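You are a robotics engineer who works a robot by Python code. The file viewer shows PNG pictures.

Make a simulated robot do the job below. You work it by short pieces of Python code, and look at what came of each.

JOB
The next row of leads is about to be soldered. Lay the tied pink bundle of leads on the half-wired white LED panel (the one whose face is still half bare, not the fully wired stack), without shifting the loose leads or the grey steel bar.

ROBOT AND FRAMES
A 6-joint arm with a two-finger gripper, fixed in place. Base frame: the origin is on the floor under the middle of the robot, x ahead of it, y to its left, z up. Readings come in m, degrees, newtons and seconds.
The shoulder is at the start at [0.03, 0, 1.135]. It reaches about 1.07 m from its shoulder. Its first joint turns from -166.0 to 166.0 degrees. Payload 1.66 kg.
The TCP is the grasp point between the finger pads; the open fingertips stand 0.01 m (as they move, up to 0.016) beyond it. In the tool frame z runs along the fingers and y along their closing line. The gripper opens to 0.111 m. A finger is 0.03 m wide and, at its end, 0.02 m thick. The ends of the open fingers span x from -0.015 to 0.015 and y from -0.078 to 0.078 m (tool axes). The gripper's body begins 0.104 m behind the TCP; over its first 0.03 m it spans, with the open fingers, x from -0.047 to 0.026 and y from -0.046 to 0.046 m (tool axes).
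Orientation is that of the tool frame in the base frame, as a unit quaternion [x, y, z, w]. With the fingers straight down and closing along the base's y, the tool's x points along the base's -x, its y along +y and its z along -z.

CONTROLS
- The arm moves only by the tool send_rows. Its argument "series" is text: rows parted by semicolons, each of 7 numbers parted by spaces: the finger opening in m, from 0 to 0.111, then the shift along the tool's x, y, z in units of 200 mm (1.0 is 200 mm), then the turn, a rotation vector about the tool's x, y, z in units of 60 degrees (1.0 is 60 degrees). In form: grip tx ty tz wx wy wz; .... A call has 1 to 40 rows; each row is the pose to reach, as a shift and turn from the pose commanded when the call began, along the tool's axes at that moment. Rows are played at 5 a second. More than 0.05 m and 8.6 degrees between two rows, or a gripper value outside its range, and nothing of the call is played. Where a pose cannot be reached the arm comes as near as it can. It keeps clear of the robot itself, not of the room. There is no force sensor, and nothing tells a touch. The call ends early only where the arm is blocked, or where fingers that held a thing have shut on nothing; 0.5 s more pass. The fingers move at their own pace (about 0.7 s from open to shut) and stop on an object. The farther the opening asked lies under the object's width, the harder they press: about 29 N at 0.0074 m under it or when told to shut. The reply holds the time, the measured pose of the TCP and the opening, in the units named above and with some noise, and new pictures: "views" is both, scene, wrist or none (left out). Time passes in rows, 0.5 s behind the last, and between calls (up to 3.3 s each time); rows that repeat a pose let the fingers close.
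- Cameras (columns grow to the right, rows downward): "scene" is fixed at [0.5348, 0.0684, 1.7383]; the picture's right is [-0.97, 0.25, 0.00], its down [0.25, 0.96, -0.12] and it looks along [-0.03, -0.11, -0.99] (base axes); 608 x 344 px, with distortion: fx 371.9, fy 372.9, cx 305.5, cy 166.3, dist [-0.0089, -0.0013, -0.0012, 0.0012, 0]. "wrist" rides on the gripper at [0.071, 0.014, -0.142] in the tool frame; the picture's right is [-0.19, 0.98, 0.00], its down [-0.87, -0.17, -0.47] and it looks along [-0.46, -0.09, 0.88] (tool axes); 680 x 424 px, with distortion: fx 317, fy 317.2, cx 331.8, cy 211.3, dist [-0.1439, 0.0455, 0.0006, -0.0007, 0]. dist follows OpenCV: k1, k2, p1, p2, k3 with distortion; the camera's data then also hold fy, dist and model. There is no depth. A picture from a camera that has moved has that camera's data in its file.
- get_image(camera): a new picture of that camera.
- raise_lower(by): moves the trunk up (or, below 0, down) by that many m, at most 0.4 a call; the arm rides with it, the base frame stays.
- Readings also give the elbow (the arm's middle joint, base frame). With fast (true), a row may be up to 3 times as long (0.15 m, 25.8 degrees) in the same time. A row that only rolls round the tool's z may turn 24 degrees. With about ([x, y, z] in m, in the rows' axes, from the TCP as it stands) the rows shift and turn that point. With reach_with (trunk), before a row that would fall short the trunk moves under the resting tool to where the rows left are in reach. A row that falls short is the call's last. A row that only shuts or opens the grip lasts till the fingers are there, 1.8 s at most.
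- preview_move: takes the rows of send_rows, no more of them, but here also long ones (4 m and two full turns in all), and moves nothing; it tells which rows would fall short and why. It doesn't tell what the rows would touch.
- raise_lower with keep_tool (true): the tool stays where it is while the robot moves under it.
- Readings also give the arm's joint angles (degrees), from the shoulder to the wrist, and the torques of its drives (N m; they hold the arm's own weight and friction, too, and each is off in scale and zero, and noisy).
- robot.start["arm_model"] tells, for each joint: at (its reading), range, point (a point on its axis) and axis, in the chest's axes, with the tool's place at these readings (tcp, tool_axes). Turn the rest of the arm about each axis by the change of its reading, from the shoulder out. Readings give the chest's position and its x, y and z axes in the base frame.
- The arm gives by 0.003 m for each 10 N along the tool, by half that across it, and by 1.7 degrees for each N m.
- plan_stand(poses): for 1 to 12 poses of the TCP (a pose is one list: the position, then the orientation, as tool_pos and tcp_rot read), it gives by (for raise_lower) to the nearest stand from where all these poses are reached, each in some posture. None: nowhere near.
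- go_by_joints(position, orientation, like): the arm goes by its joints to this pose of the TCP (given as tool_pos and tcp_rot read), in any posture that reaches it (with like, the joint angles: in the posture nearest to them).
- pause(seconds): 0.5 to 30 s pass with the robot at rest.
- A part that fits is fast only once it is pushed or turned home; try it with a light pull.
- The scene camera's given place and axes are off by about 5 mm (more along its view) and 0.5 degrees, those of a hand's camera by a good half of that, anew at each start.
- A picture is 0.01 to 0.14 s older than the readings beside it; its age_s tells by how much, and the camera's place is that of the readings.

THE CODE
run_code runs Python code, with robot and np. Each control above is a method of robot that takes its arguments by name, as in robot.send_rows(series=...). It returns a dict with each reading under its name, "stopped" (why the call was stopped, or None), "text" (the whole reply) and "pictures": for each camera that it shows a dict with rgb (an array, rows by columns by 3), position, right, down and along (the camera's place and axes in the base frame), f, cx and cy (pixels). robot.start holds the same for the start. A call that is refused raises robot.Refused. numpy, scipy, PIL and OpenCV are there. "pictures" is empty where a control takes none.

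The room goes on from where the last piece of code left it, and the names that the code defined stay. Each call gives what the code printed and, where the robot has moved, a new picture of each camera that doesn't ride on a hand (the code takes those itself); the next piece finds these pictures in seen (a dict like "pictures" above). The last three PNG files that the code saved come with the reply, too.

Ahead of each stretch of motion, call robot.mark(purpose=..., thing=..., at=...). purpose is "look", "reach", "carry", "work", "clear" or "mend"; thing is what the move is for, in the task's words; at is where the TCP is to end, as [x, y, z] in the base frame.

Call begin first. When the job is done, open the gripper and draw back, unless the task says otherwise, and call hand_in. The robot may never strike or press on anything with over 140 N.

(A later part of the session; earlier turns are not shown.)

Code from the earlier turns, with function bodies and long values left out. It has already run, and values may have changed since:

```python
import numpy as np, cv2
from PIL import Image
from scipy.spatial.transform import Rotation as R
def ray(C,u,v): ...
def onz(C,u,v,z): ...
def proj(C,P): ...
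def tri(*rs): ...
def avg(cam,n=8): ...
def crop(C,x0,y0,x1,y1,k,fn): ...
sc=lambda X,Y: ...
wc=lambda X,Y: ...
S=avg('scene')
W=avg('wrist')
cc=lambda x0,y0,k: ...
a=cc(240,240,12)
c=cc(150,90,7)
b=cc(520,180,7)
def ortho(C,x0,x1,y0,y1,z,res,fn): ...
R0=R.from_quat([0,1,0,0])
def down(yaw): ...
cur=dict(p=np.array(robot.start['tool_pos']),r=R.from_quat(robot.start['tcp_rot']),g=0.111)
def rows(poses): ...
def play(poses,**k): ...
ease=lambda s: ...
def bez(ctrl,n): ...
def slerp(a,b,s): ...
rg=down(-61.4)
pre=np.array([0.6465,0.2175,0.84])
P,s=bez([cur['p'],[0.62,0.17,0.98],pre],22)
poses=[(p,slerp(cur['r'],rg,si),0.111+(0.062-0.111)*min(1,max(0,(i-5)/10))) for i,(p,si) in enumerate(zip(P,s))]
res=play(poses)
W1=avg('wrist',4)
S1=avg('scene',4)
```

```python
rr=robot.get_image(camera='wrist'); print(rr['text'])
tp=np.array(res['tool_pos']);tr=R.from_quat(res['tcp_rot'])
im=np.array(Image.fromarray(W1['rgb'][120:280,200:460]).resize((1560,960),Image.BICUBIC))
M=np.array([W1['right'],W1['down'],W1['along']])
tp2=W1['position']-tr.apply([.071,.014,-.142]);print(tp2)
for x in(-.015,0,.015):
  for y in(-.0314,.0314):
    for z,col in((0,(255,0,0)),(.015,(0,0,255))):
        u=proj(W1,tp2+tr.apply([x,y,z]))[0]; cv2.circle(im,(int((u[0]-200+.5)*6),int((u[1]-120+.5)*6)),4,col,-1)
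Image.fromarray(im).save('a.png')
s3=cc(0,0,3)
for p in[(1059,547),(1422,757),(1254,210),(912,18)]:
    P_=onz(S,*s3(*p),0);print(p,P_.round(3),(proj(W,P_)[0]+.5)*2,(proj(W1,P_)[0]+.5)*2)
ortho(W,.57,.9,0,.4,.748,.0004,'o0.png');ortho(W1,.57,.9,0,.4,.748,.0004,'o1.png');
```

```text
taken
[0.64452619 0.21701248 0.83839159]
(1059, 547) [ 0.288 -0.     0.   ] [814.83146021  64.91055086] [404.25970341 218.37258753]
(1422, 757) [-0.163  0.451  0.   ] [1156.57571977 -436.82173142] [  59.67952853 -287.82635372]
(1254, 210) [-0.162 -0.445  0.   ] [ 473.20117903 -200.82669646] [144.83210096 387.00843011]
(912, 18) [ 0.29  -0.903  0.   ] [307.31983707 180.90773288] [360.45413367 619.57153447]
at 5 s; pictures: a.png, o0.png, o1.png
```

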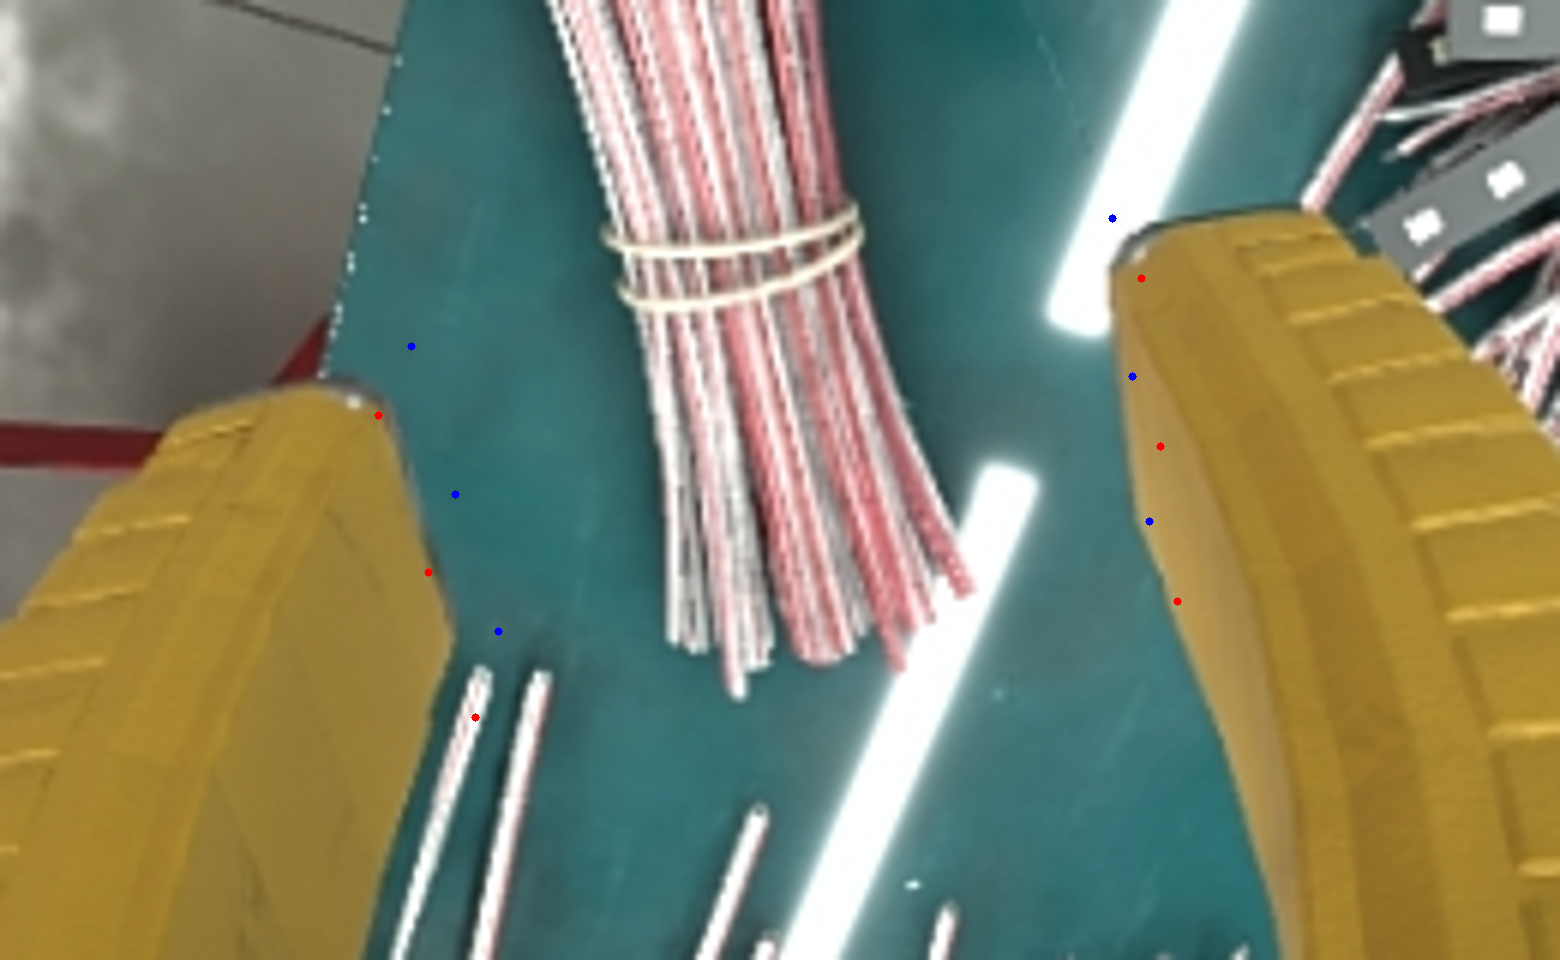

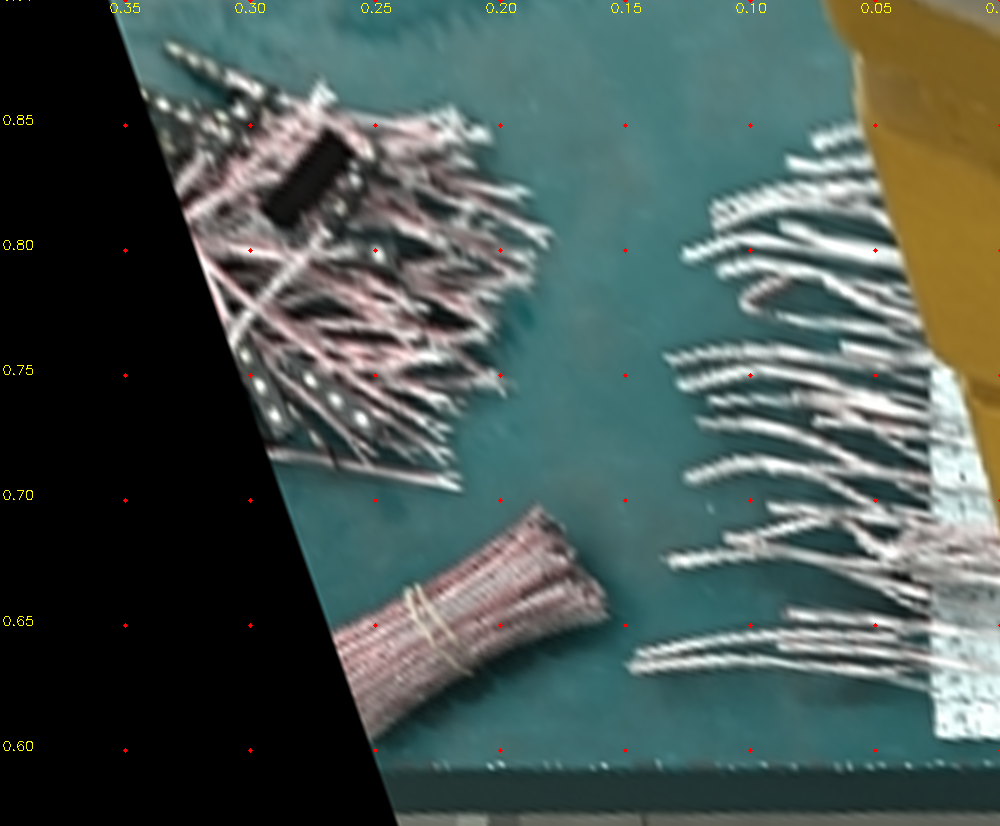

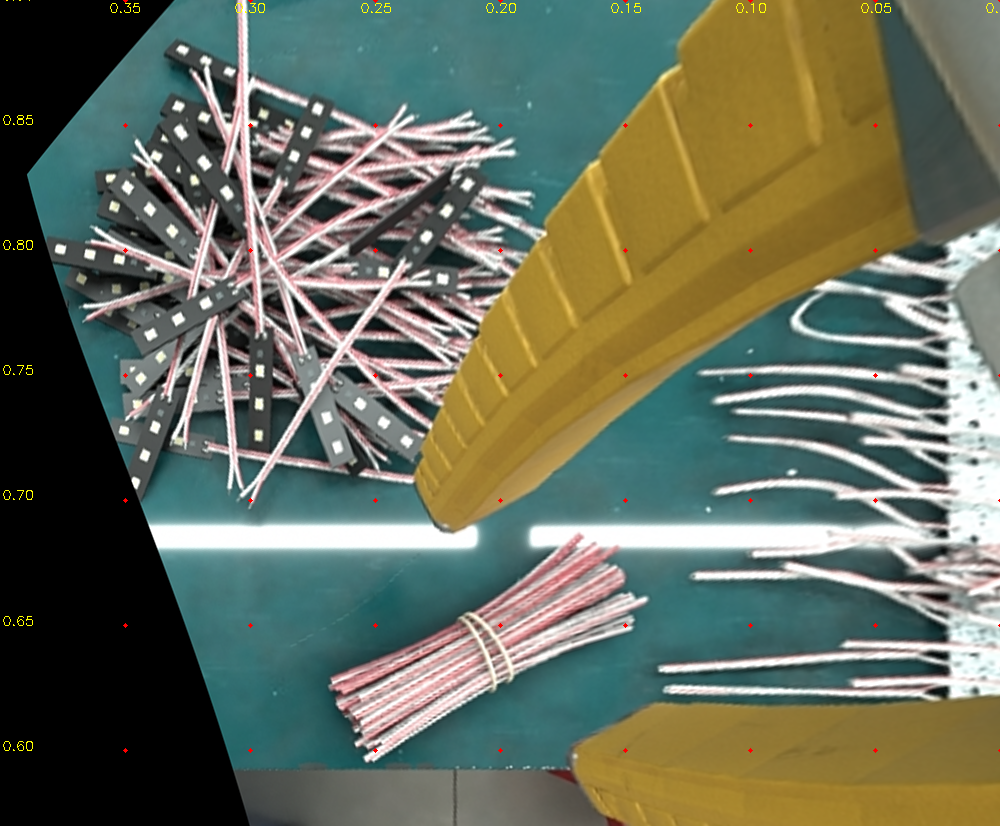

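```python
from scipy.optimize import least_squares
a1=cc(250,60,6); a2=cc(200,120,6)
T0=(np.array(robot.start['tool_pos']),R.from_quat(robot.start['tcp_rot'])); T1=(tp2,tr)
def adj(C,dp,dw):
    D=dict(C);r=R.from_rotvec(dw);D['position']=C['position']+dp
    for k in('right','down','along'):D[k]=r.apply(C[k])
    return D
def o2px(C,X,Y): return tuple(proj(C,np.array([.9-Y*.0004,.4-X*.0004,.748]))[0])
obs={'lead1':(a(450,98),b(637,392),a1(183,1030)),'lead1b':(a(413,102),b(622,413),a1(241,1032)),'lead2':(a(237,93),b(540,548),a1(460,1168)),'lead3':(a(85,88),b(480,658),a1(648,1268)),
'speck':(None,b(452,627),a1(613,1245)),'speck2':(c(633,1013),None,a1(630,1418)),'corner':(c(875,783),b(160,384),None),'dial':(sc(487,45),wc(708,625),None),
'led1':(a(138,679),b(1005,677),o2px(W1,406,440)),'led2':(a(113,731),b(977,659),o2px(W1,384,422)),'led3':(a(95,781),b(945,643),o2px(W1,360,403)),'led4':(a(184,803),b(1087,625),o2px(W1,337,446)),
'f1':(s3(1059,547),wc(811,57),wc(396,217)),'f2':(s3(912,18),wc(304,174),None)}
names=list(obs); X0=[tri(*[ray(C,*u) for C,u in zip((S,W,W1),obs[n]) if u is not None])[0] for n in names]
def cams(x): return adj(S,x[0:3],x[3:6]),adj(W,T0[1].apply(x[6:9]),T0[1].apply(x[9:12])),adj(W1,T1[1].apply(x[6:9]),T1[1].apply(x[9:12]))
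def f(x):
    Cs=cams(x);r=[x[0:3]/[.004,.004,.007],x[3:6]/.006,x[6:9]/.0022,x[9:12]/.0035];zt=x[12];X=x[13:].reshape(-1,3)
    for n,p in zip(names,X):
        for C,u in zip(Cs,obs[n]):
            if u is not None:r.append((proj(C,p)[0]-u)/.5)
        if n[0]=='f':r.append([p[2]/.001])
        if 'speck' in n:r.append([(p[2]-zt-.0005)/.0005])
        if n=='corner':r.append([(p[2]-zt-.002)/.001])
    r.append((proj(Cs[2],np.array([T1[0]+T1[1].apply([xx,yy,.014]) for xx in(-.014,.014) for yy in(-.0314,.0314)])).mean(0)-a2(772,457))/[1.5,2.5])
    return np.concatenate(r)
o=least_squares(f,np.r_[np.zeros(12),.748,np.ravel(X0)],x_scale=.001)
print(o.cost,o.x[:13].round(4),np.sqrt(np.diag(np.linalg.inv(o.jac.T@o.jac)))[:13].round(4))
for n,p in zip(names,o.x[13:].reshape(-1,3)):print(n,p.round(4))
Sa,Wa,W1a=cams(o.x); cal=o.x[:12]; zt=o.x[12]
for z in (zt+.009,):
  for n,p in dict(tl=(604,330),tr=(687,318),a=(563,166),b=(667,151),c=(624,456),d=(724,436)).items(): print(n,onz(W1a,*wc(*p),z).round(4))
  print(onz(Sa,*a(463,450),z))
print('tie top',tri(ray(Wa,*b(938,412)),ray(W1a,*a1(445,632)),ray(Sa,*a(452,452))))
for n,p in dict(c1=(62,252),c2=(228,957),c3=(875,783),bar1=(165,345),bar2=(742,215),loose=(635,555),l3=(510,550),l4=(320,600)).items():
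    print(n,onz(Sa,*c(*p),zt+.002).round(4))
```

```text
48.170895078962424 [-5.00e-04 -4.00e-04 -3.00e-03 -6.00e-04  4.70e-03 -1.70e-03  1.40e-03
  1.80e-03  5.00e-04 -1.00e-04 -2.90e-03  5.00e-04  7.48e-01] [0.0027 0.0023 0.0034 0.0021 0.0024 0.003  0.0013 0.0008 0.0019 0.0016
 0.0019 0.0016 0.0019]
lead1 [0.6255 0.1419 0.7572]
lead1b [0.6334 0.1422 0.7543]
lead2 [0.6695 0.13   0.7552]
lead3 [0.7016 0.1213 0.7558]
speck [0.6974 0.1185 0.7485]
speck2 [0.7123 0.0854 0.7485]
corner [0.6036 0.0258 0.7505]
dial [ 0.6472 -0.2849  0.8036]
led1 [0.7152 0.2438 0.7726]
led2 [0.7257 0.2504 0.762 ]
led3 [0.7381 0.2582 0.7495]
led4 [0.7148 0.2684 0.7663]
f1 [ 0.2788 -0.0024 -0.    ]
f2 [ 0.2797 -0.9025  0.    ]
tl [0.6272 0.2036 0.757 ]
tr [0.655  0.2176 0.757 ]
a [0.5982 0.2559 0.757 ]
b [0.63  0.271 0.757]
c [0.6496 0.1533 0.757 ]
d [0.6854 0.1749 0.757 ]
[0.64129741 0.21473104 0.75704208]
tie top (array([0.6422, 0.2123, 0.7642]), [0.0009, 0.0012, 0.0013])
c1 [ 0.8569 -0.252   0.75  ]
c2 [0.8534 0.0266 0.75  ]
c3 [0.603  0.0254 0.75  ]
bar1 [ 0.8261 -0.2062  0.75  ]
bar2 [ 0.5991 -0.1991  0.75  ]
loose [ 0.6702 -0.0815  0.75  ]
l3 [ 0.7158 -0.0954  0.75  ]
l4 [ 0.7902 -0.0953  0.75  ]
at 5 s; pictures: none, as the robot has not moved
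```

```python
gp=np.array([0.643,0.2132,0.7665])
robot.mark(purpose='reach',thing='tied pink bundle of leads',at=[0.641,0.213,0.766])
P,s=bez([cur['p'],[gp[0],gp[1],0.80],gp],7)
poses=[(p,rg,0.062) for p in P]+[(gp,rg,0.016)]
res=play(poses)
W2=avg('wrist',3); crop(W2,0,0,680,424,2,'w2.png')
```

```text
8 rows, max step [0.0164 0.    ]
t: 7.3
tool_pos: [0.6415, 0.214, 0.7665]
tcp_rot: [0.51, 0.86, 0.0, 0.001]
grip_width: 0.0289
joint angles: [-19.2, 65.1, 0.0, 142.9, -0.1, 90.0, 80.6]
joint torques: [-0.23, -25.99, 1.35, -11.13, 0.1, 0.1, 0.0]
elbow: [0.3539, 0.1106, 1.2906]
joints allow a turn about the tool's z of: [90.0, -250.0]
trunk travel left (down, up): [-0.132, 0.458]
chest position: [-0.0009, -0.0004, 1.1353]
chest axes: [[1.0, 0.0, 0.0001], [0.0, 1.0, 0.0], [-0.0001, 0.0, 1.0]]
at 7 s; pictures: scene, w2.png
```

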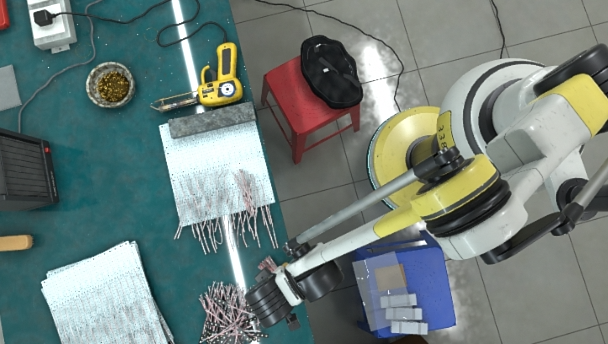

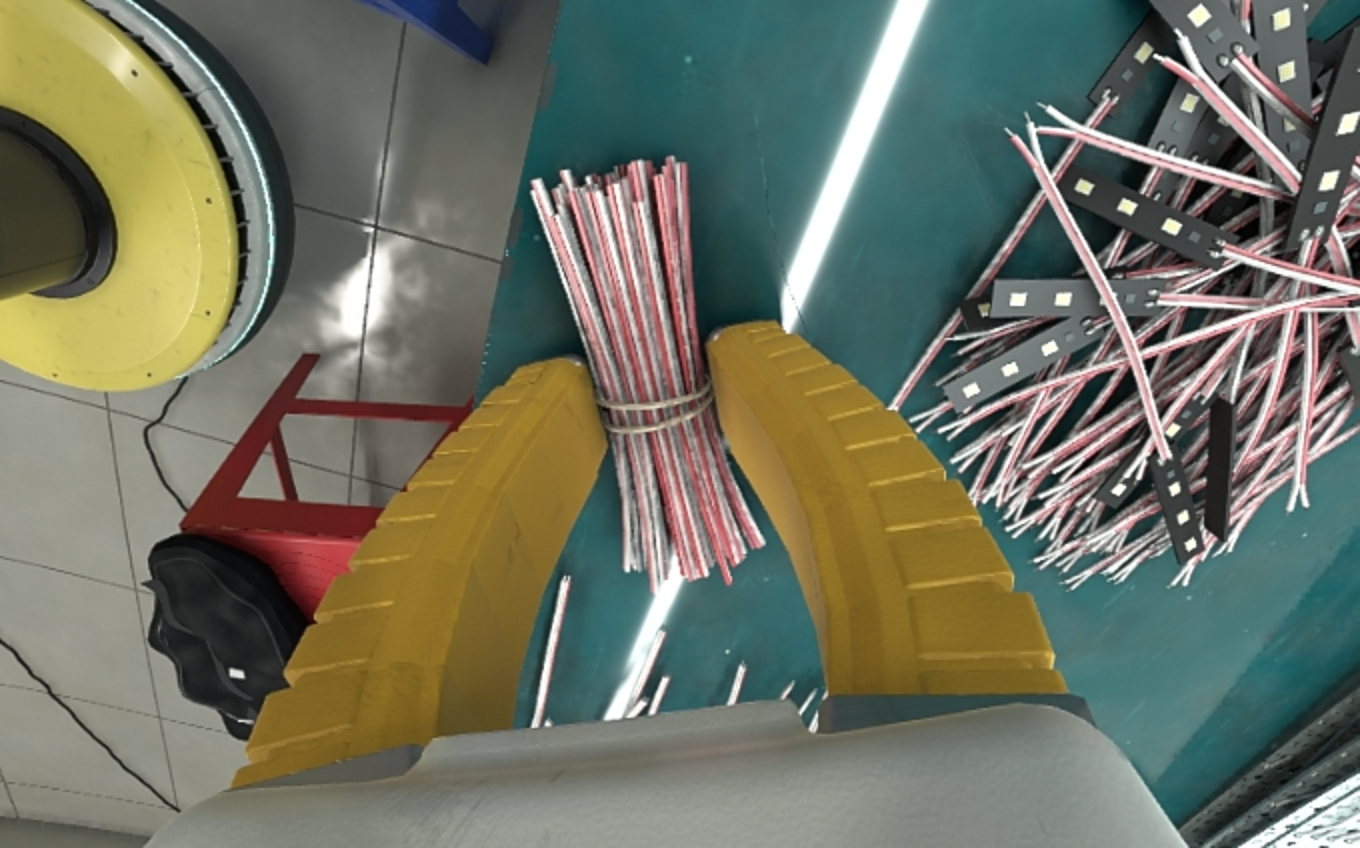

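```python
pl=np.array([0.730,-0.147,0.7690])
robot.mark(purpose='carry',thing='tied pink bundle of leads',at=pl.tolist())
P,s=bez([gp,gp+[0,0,.10],gp+[0.0,-0.02,.16],[pl[0],pl[1],0.92],[pl[0],pl[1],0.815]],22)
poses=[(p,slerp(rg,R0,ease((si-.07)/.88)),0.016) for p,si in zip(P,s)]
print(P.round(3))
res=play(poses)
W3=avg('wrist',4); crop(W3,0,0,680,424,2,'w3.png')
def wadj(C,res):
    r=R.from_quat(res['tcp_rot']);return adj(C,r.apply(cal[6:9]),r.apply(cal[9:12]))
W3a=wadj(W3,res); ortho(W3a,.58,.88,-.3,.06,.75,.0003,'o3.png');
```

```text
[[ 0.643  0.213  0.769]
 [ 0.643  0.213  0.776]
 [ 0.643  0.213  0.788]
 [ 0.643  0.211  0.804]
 [ 0.644  0.206  0.824]
 [ 0.647  0.194  0.845]
 [ 0.651  0.175  0.864]
 [ 0.657  0.149  0.878]
 [ 0.664  0.119  0.888]
 [ 0.672  0.087  0.894]
 [ 0.68   0.054  0.896]
 [ 0.688  0.021  0.896]
 [ 0.696 -0.011  0.893]
 [ 0.703 -0.042  0.888]
 [ 0.711 -0.07   0.881]
 [ 0.717 -0.095  0.872]
 [ 0.722 -0.116  0.861]
 [ 0.726 -0.132  0.849]
 [ 0.729 -0.142  0.836]
 [ 0.73  -0.146  0.825]
 [ 0.73  -0.147  0.817]
 [ 0.73  -0.147  0.815]]
22 rows, max step [0.0341 7.7454]
t: 12.2
tool_pos: [0.7287, -0.1458, 0.8143]
tcp_rot: [-0.002, 1.0, 0.0, -0.002]
grip_width: 0.0272
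joint angles: [11.9, 67.1, 0.0, 128.6, 0.0, 90.1, -11.9]
joint torques: [-0.55, -28.45, 1.43, -12.8, 0.02, 0.08, 0.03]
elbow: [0.3688, -0.0699, 1.2798]
joints allow a turn about the tool's z of: [180.0, -160.0]
trunk travel left (down, up): [-0.132, 0.458]
chest position: [-0.0007, -0.0004, 1.1353]
chest axes: [[1.0, 0.0, -0.0001], [0.0, 1.0, 0.0], [0.0001, 0.0, 1.0]]
at 12 s; pictures: scene, w3.png, o3.png
```

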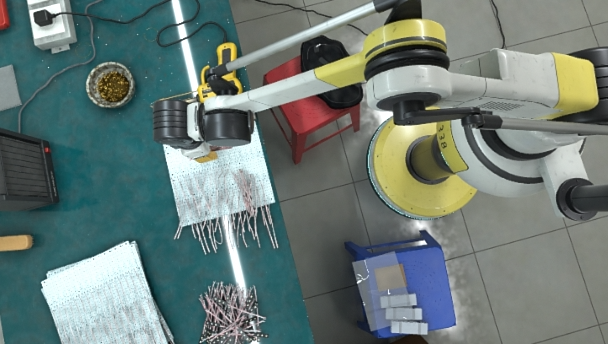

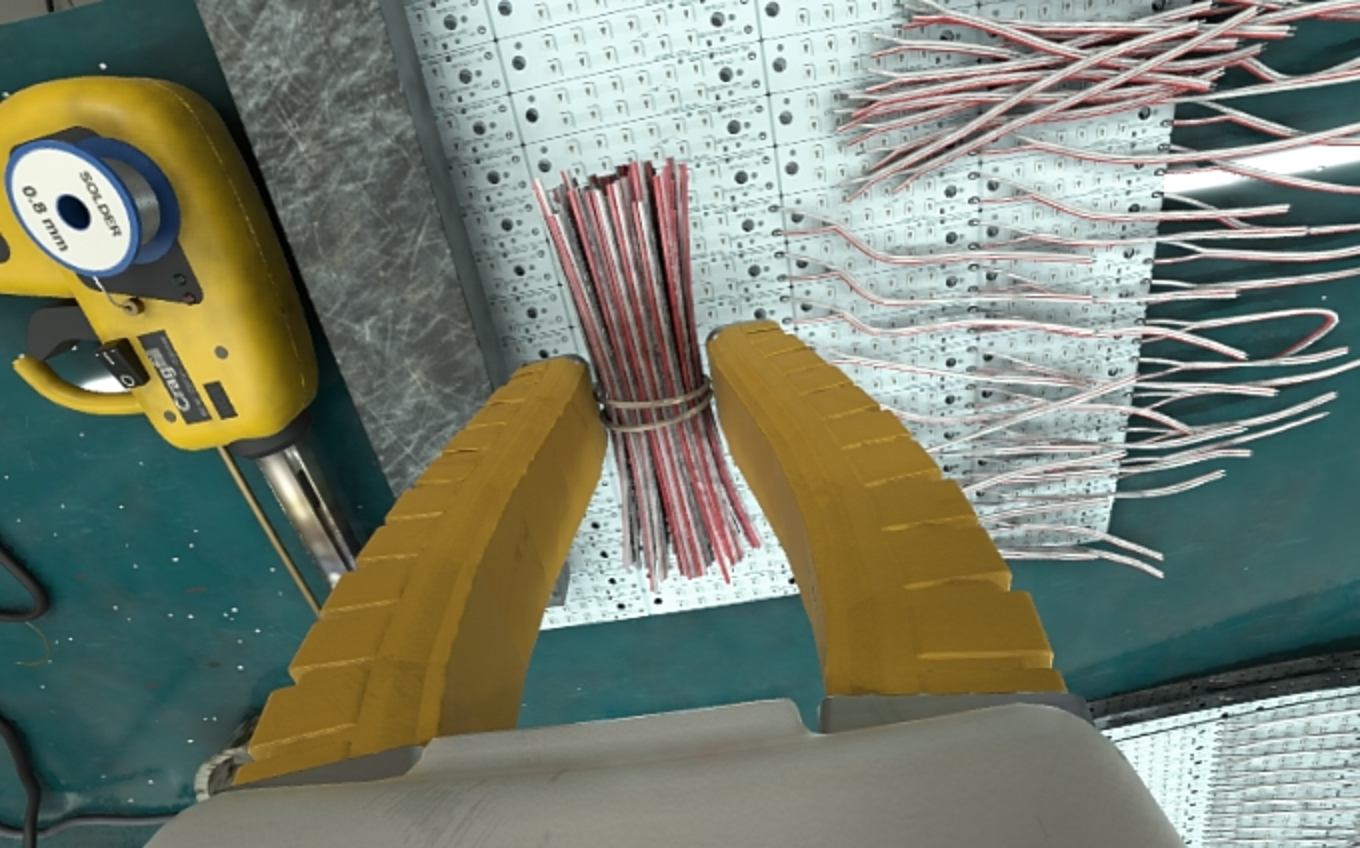

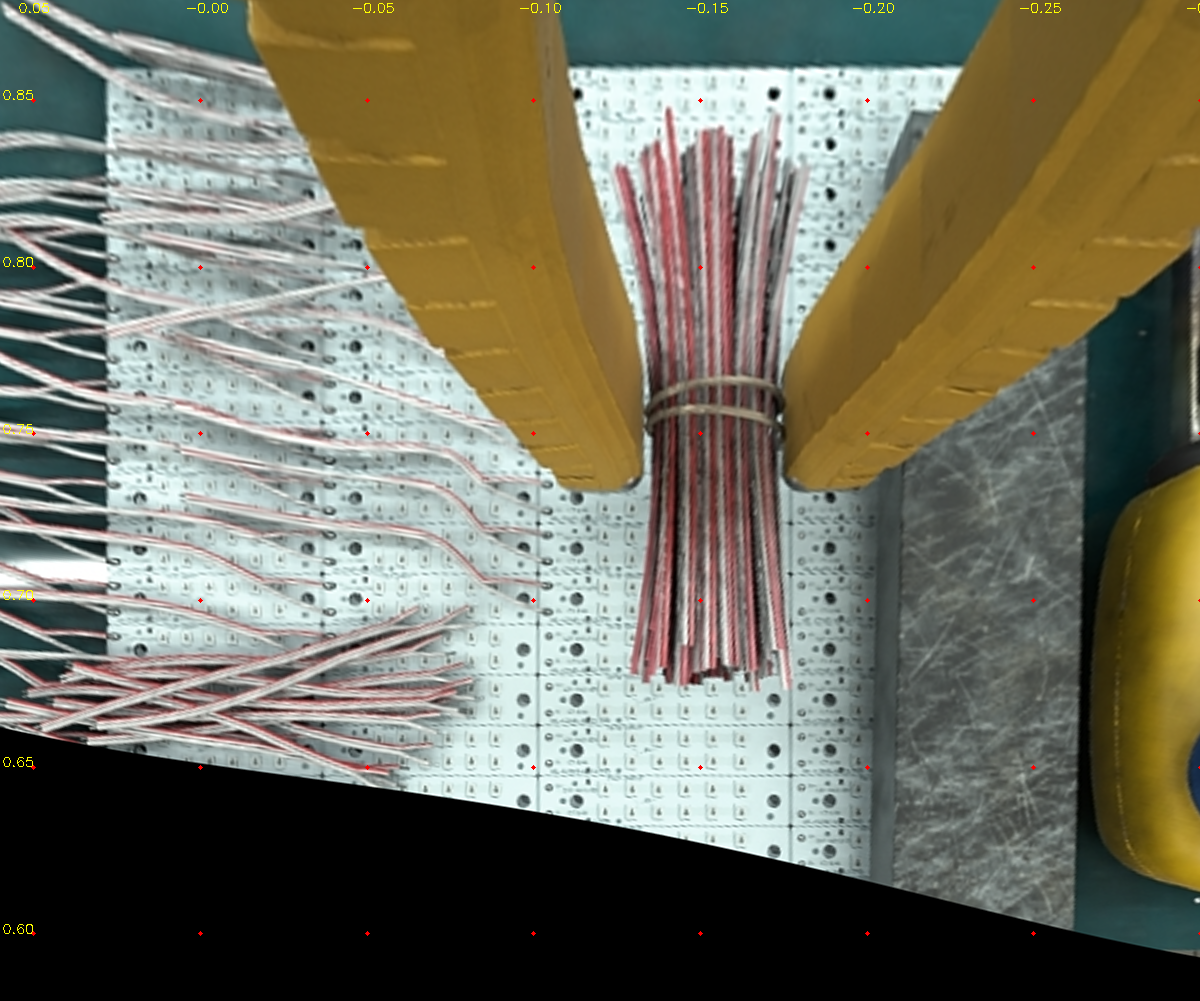

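```python
W2a=adj(W2,rg.apply(cal[6:9]),rg.apply(cal[9:12]))
print('speck',tri(ray(Wa,*b(452,627)),ray(W1a,*a1(613,1245)),ray(W2a,*wc(727,651))))
print('speck3',tri(ray(W1a,*a1(193,257)),ray(W2a,*wc(536,238))))
def edge(C,z,axis,rng,other):
    t=np.arange(*rng,.0002);out=[]
    for o_ in other:
        Pp=np.c_[t,np.full_like(t,o_),np.full_like(t,z)] if axis==0 else np.c_[np.full_like(t,o_),t,np.full_like(t,z)]
        uv=proj(C,Pp).astype(np.float32)
        out.append(cv2.remap(C['rgb'][...,0].astype(np.float32),uv[None,:,0],uv[None,:,1],cv2.INTER_LINEAR)[0])
    v=np.median(out,0);m=(v[:10].mean()+v[-10:].mean())/2
    return round(t[np.argmin(abs(v-m))],4)
for z in(.748,.750,.752,.754,.756):
    xs=np.arange(.70,.76,.001)
    print(z,'y edge',[edge(C,z,1,(.012,.04),xs) for C in(Sa,Wa,W1a,W3a)],'x edge',[edge(C,z,0,(.843,.87),np.arange(-.2,-.125,.002)) for C in(Sa,W3a)])
```

```text
speck (array([0.6977, 0.1185, 0.7482]), [0.0003, 0.0002, 0.0004])
speck3 (array([0.6006, 0.2408, 0.7445]), [0.0, 0.0])
0.748 y edge [np.float64(0.0264), np.float64(0.0304), np.float64(0.0218), np.float64(0.0292)] x edge [np.float64(0.858), np.float64(0.8616)]
0.75 y edge [np.float64(0.0264), np.float64(0.0288), np.float64(0.0242), np.float64(0.0276)] x edge [np.float64(0.8574), np.float64(0.8598)]
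0.752 y edge [np.float64(0.0264), np.float64(0.0272), np.float64(0.0264), np.float64(0.0262)] x edge [np.float64(0.8568), np.float64(0.8578)]
0.754 y edge [np.float64(0.0266), np.float64(0.0258), np.float64(0.0284), np.float64(0.0246)] x edge [np.float64(0.8562), np.float64(0.8558)]
0.756 y edge [np.float64(0.0268), np.float64(0.0244), np.float64(0.0312), np.float64(0.0232)] x edge [np.float64(0.8554), np.float64(0.8538)]
at 12 s; pictures: none, as the robot has not moved
```

```python
pl=np.array([0.730,-0.1495,0.7708])
robot.mark(purpose='carry',thing='tied pink bundle of leads',at=pl.tolist())
P,s=bez([cur['p'],pl],6)
res=play([(p,R0,0.016) for p in P])
W4=avg('wrist',3); crop(W4,0,0,680,424,2,'w4.png')
```

```text
6 rows, max step [0.0111 0.    ]
t: 13.7
tool_pos: [0.7289, -0.1484, 0.771]
tcp_rot: [-0.002, 1.0, 0.0, -0.001]
grip_width: 0.0285
joint angles: [12.0, 72.0, 0.0, 131.5, 0.0, 90.1, -12.1]
joint torques: [0.07, -28.49, 1.96, -12.39, -0.25, 0.18, -0.01]
elbow: [0.3756, -0.0741, 1.2495]
joints allow a turn about the tool's z of: [180.0, -160.0]
trunk travel left (down, up): [-0.132, 0.458]
chest position: [-0.001, -0.0003, 1.1354]
chest axes: [[1.0, 0.0, 0.0002], [0.0, 1.0, -0.0001], [-0.0002, 0.0001, 1.0]]
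at 15 s; pictures: scene, w4.png
```

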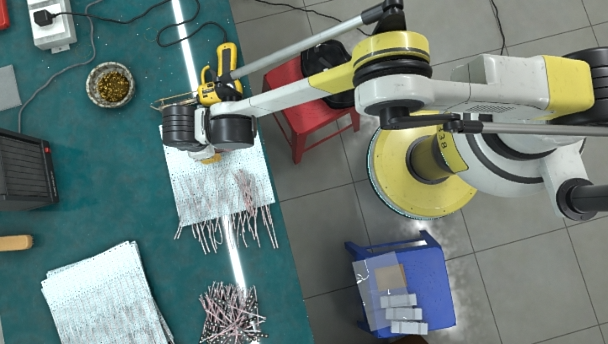

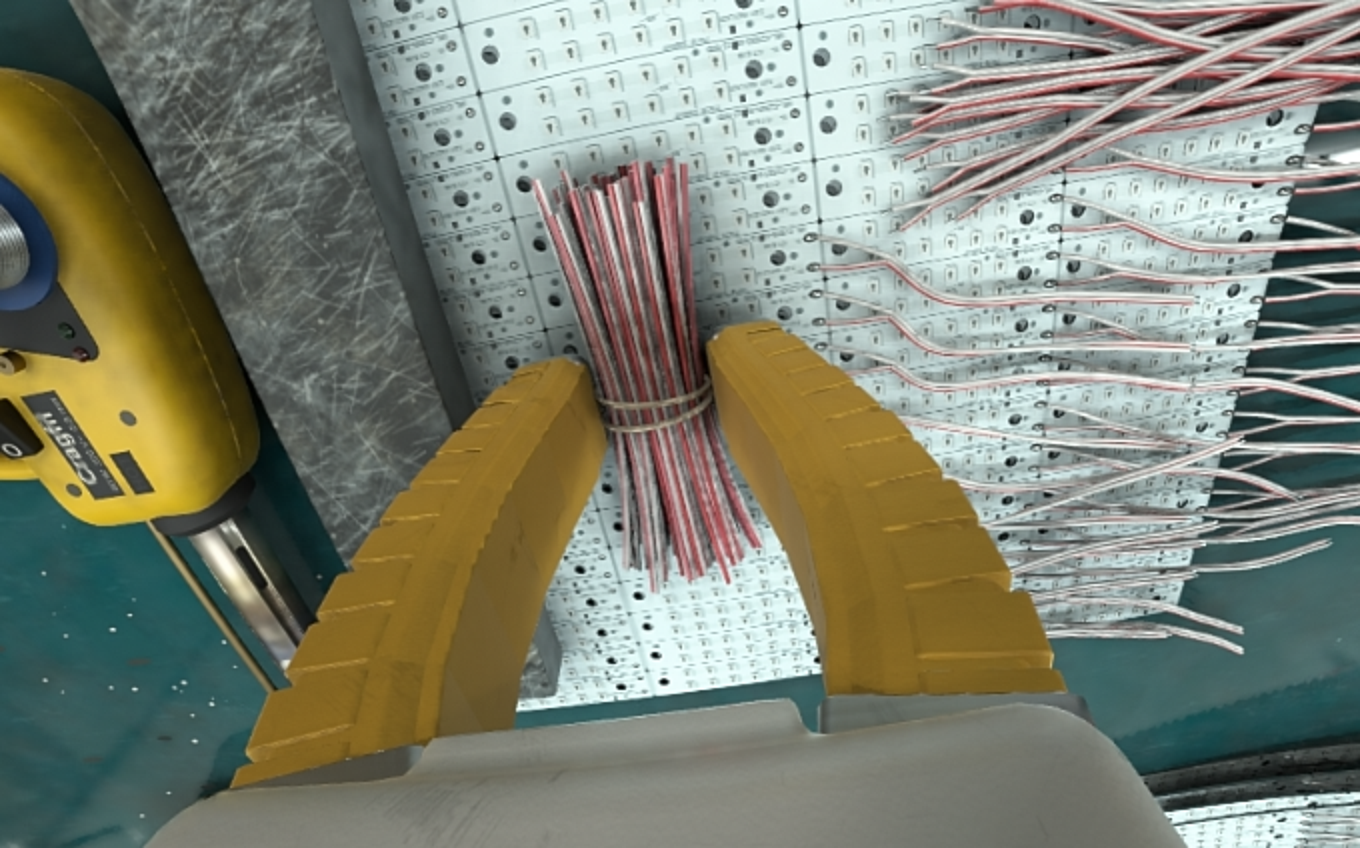

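```python
end=np.array([0.63,-0.18,0.94])
robot.mark(purpose='clear',thing='tied pink bundle of leads',at=end.tolist())
P,s=bez([pl,pl+[0,0,.09],pl+[0,0,.15],end],12)
poses=[(pl,R0,0.043)]+[(p,R0,0.043 if p[2]<.84 else 0.111) for p in P]
res=play(poses)
W5=avg('wrist',3); crop(W5,0,0,680,424,2,'w5.png')
S5=avg('scene',8)
A=np.hstack([S['rgb'][30:344,130:330],S5['rgb'][30:344,130:330]])
Image.fromarray(A).resize((1600,1256),Image.BICUBIC).save('cmp.png')
d=np.abs(S['rgb'].astype(int)-S5['rgb']).clip(0,85).astype(np.uint8)*3
Image.fromarray(d[:,:340]).resize((1020,1032)).save('d.png')
```

```text
13 rows, max step [0.0291 0.    ]
t: 19.2
tool_pos: [0.6279, -0.1795, 0.941]
tcp_rot: [-0.001, 1.0, 0.0, 0.0]
grip_width: 0.1106
joint angles: [16.7, 43.2, 0.0, 129.0, 0.0, 90.0, -16.8]
joint torques: [-0.39, -23.4, 1.41, -13.87, -0.12, 0.02, 0.09]
elbow: [0.2726, -0.0729, 1.4078]
joints allow a turn about the tool's z of: [180.0, -150.0]
trunk travel left (down, up): [-0.132, 0.458]
chest position: [-0.0009, -0.0005, 1.1353]
chest axes: [[1.0, 0.0, 0.0001], [0.0, 1.0, 0.0001], [-0.0001, -0.0001, 1.0]]
at 19 s; pictures: scene, w5.png, cmp.png, d.png
```

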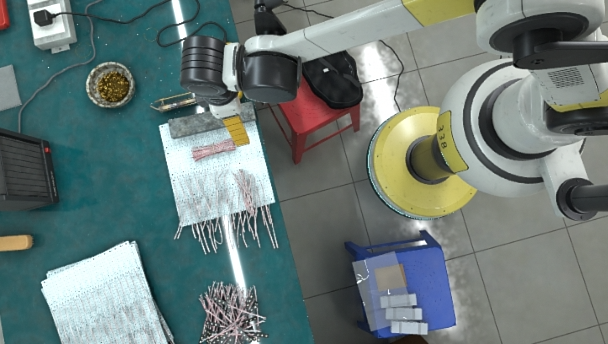

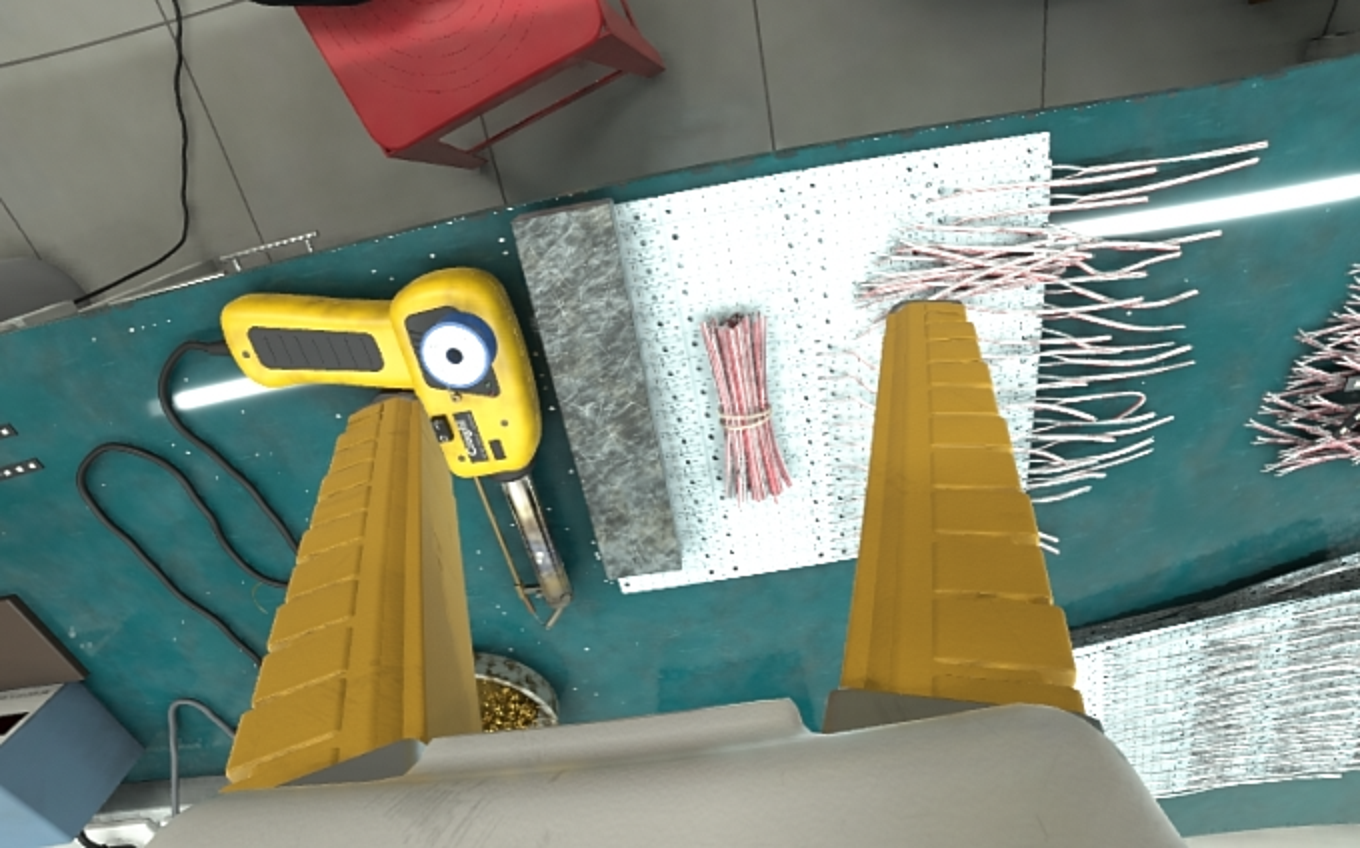

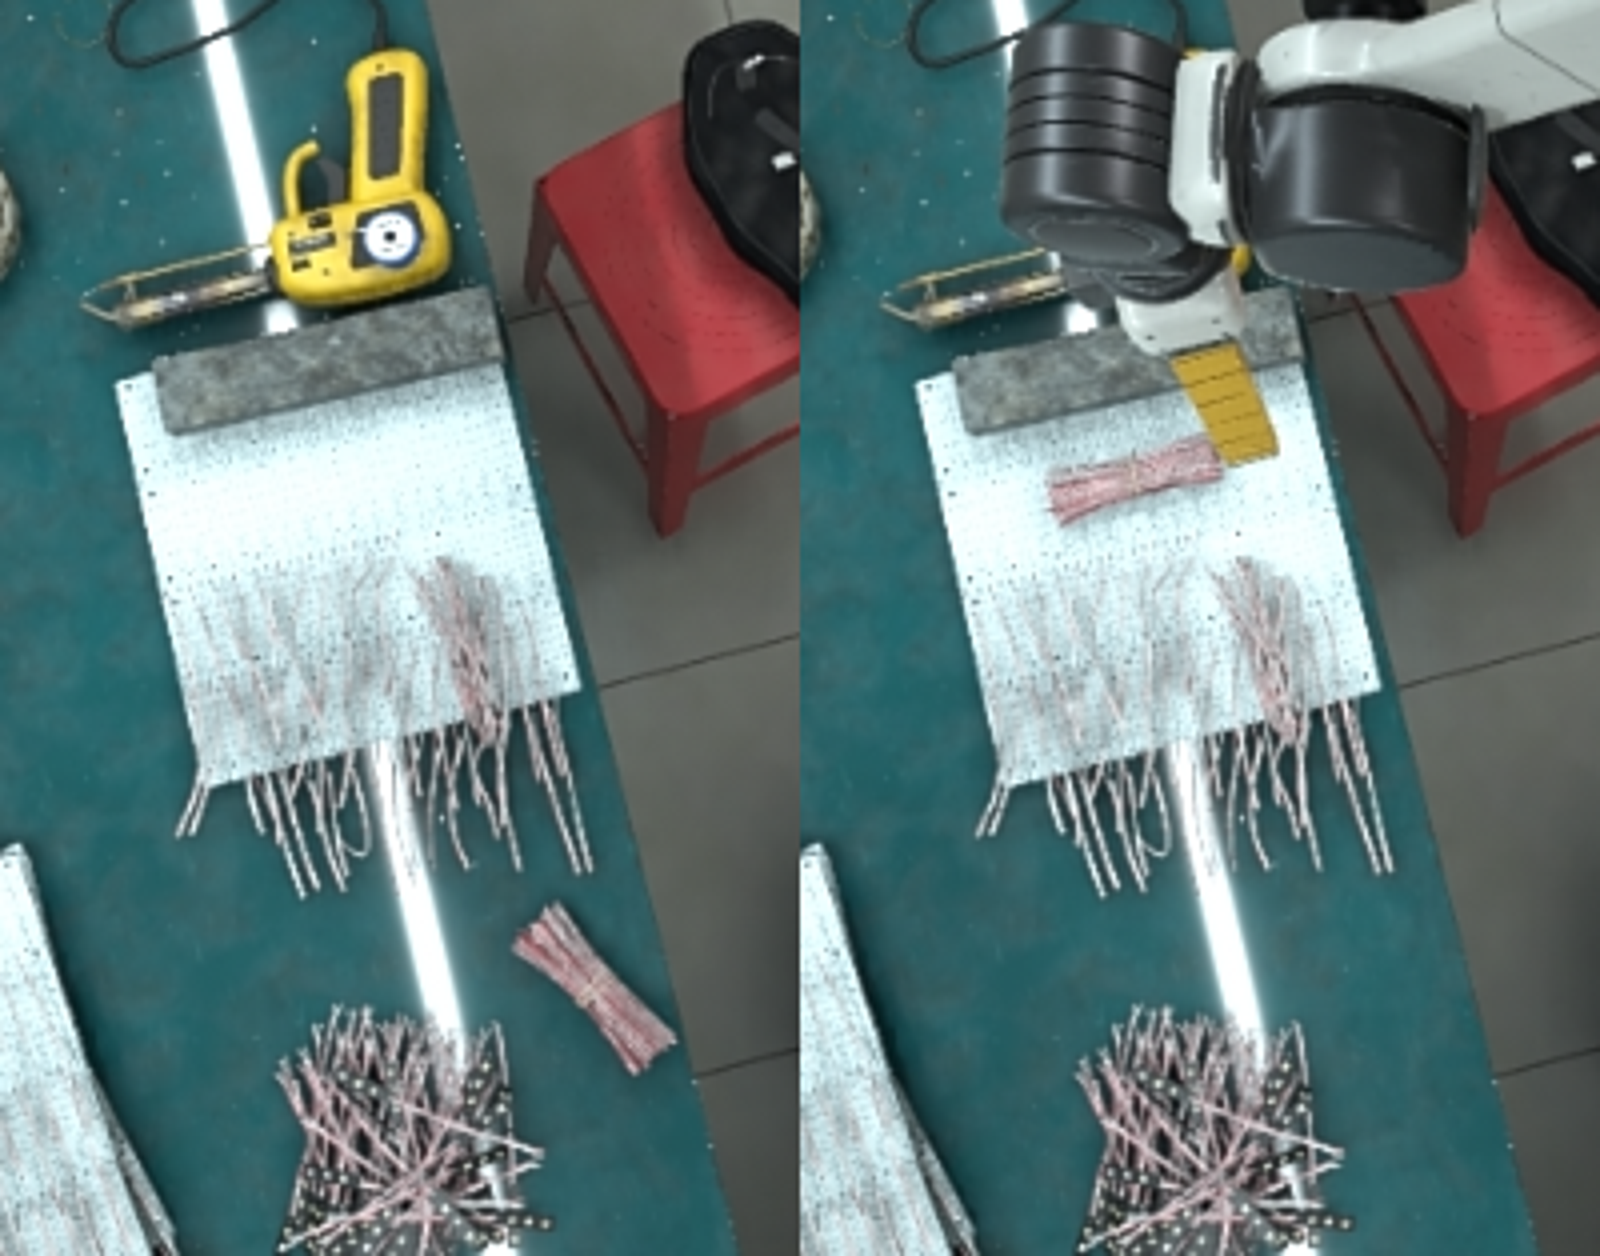

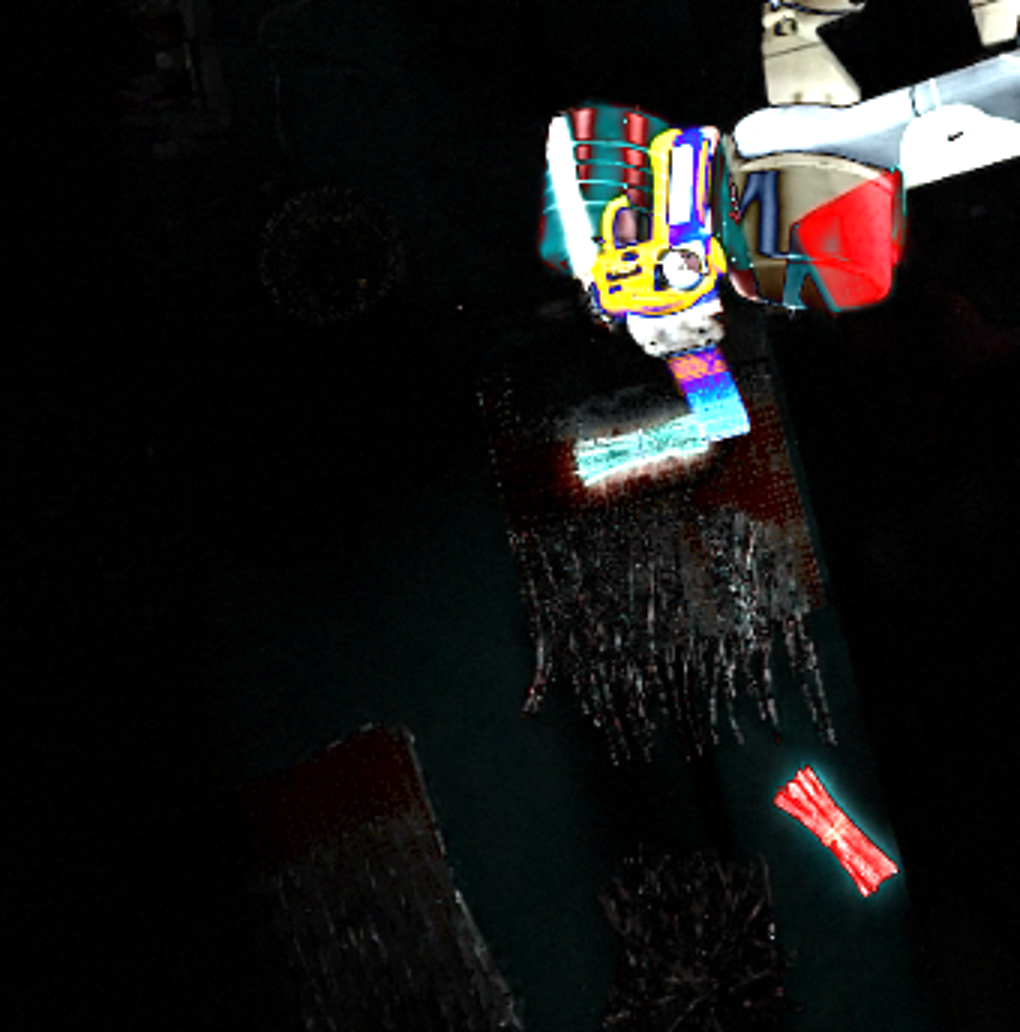

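```python
g=lambda C:cv2.cvtColor(C['rgb'],cv2.COLOR_RGB2GRAY).astype(np.float32)
for n,(x0,y0,x1,y1) in dict(loose=(231,165,258,206),bar=(164,112,205,142),heap=(198,280,268,340),panel=(262,190,280,208)).items():
    for m,C in(('before grasp',S1),('end',S5)):
        cc_,Wm=cv2.findTransformECC(g(S)[y0:y1,x0:x1],g(C)[y0:y1,x0:x1],np.eye(2,3,dtype=np.float32),cv2.MOTION_TRANSLATION,(3,100,1e-6),None,3)
        print(n,m,round(cc_,3),'shift mm',(Wm[:,2]*2.68).round(2))
Image.fromarray(np.hstack([C['rgb'][160:230,220:275] for C in(S,S1,S5)])).resize((1650,700),Image.BICUBIC).save('a.png')
```

```text
loose before grasp 0.973 shift mm [-0.32  0.15]
loose end 0.914 shift mm [-0.66  0.26]
bar before grasp 0.999 shift mm [-0.12  0.03]
bar end 0.995 shift mm [0.35 0.01]
heap before grasp 0.805 shift mm [-0.1  -0.32]
heap end 0.996 shift mm [0.   0.05]
panel before grasp 0.999 shift mm [-0.09  0.14]
panel end 0.997 shift mm [-0.02  0.12]
at 19 s; pictures: a.png
```

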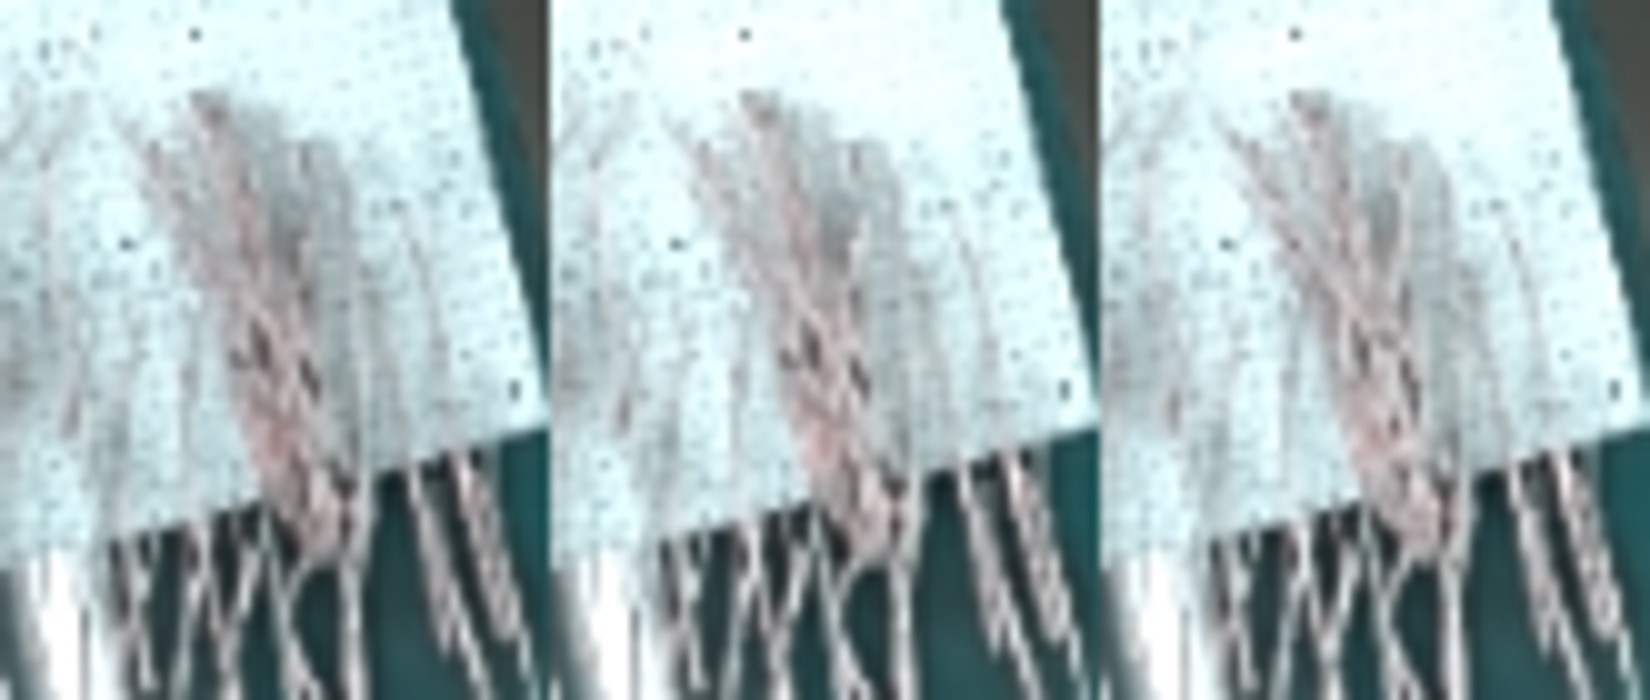

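Request:
hand_in()

```text
Handed in.
```

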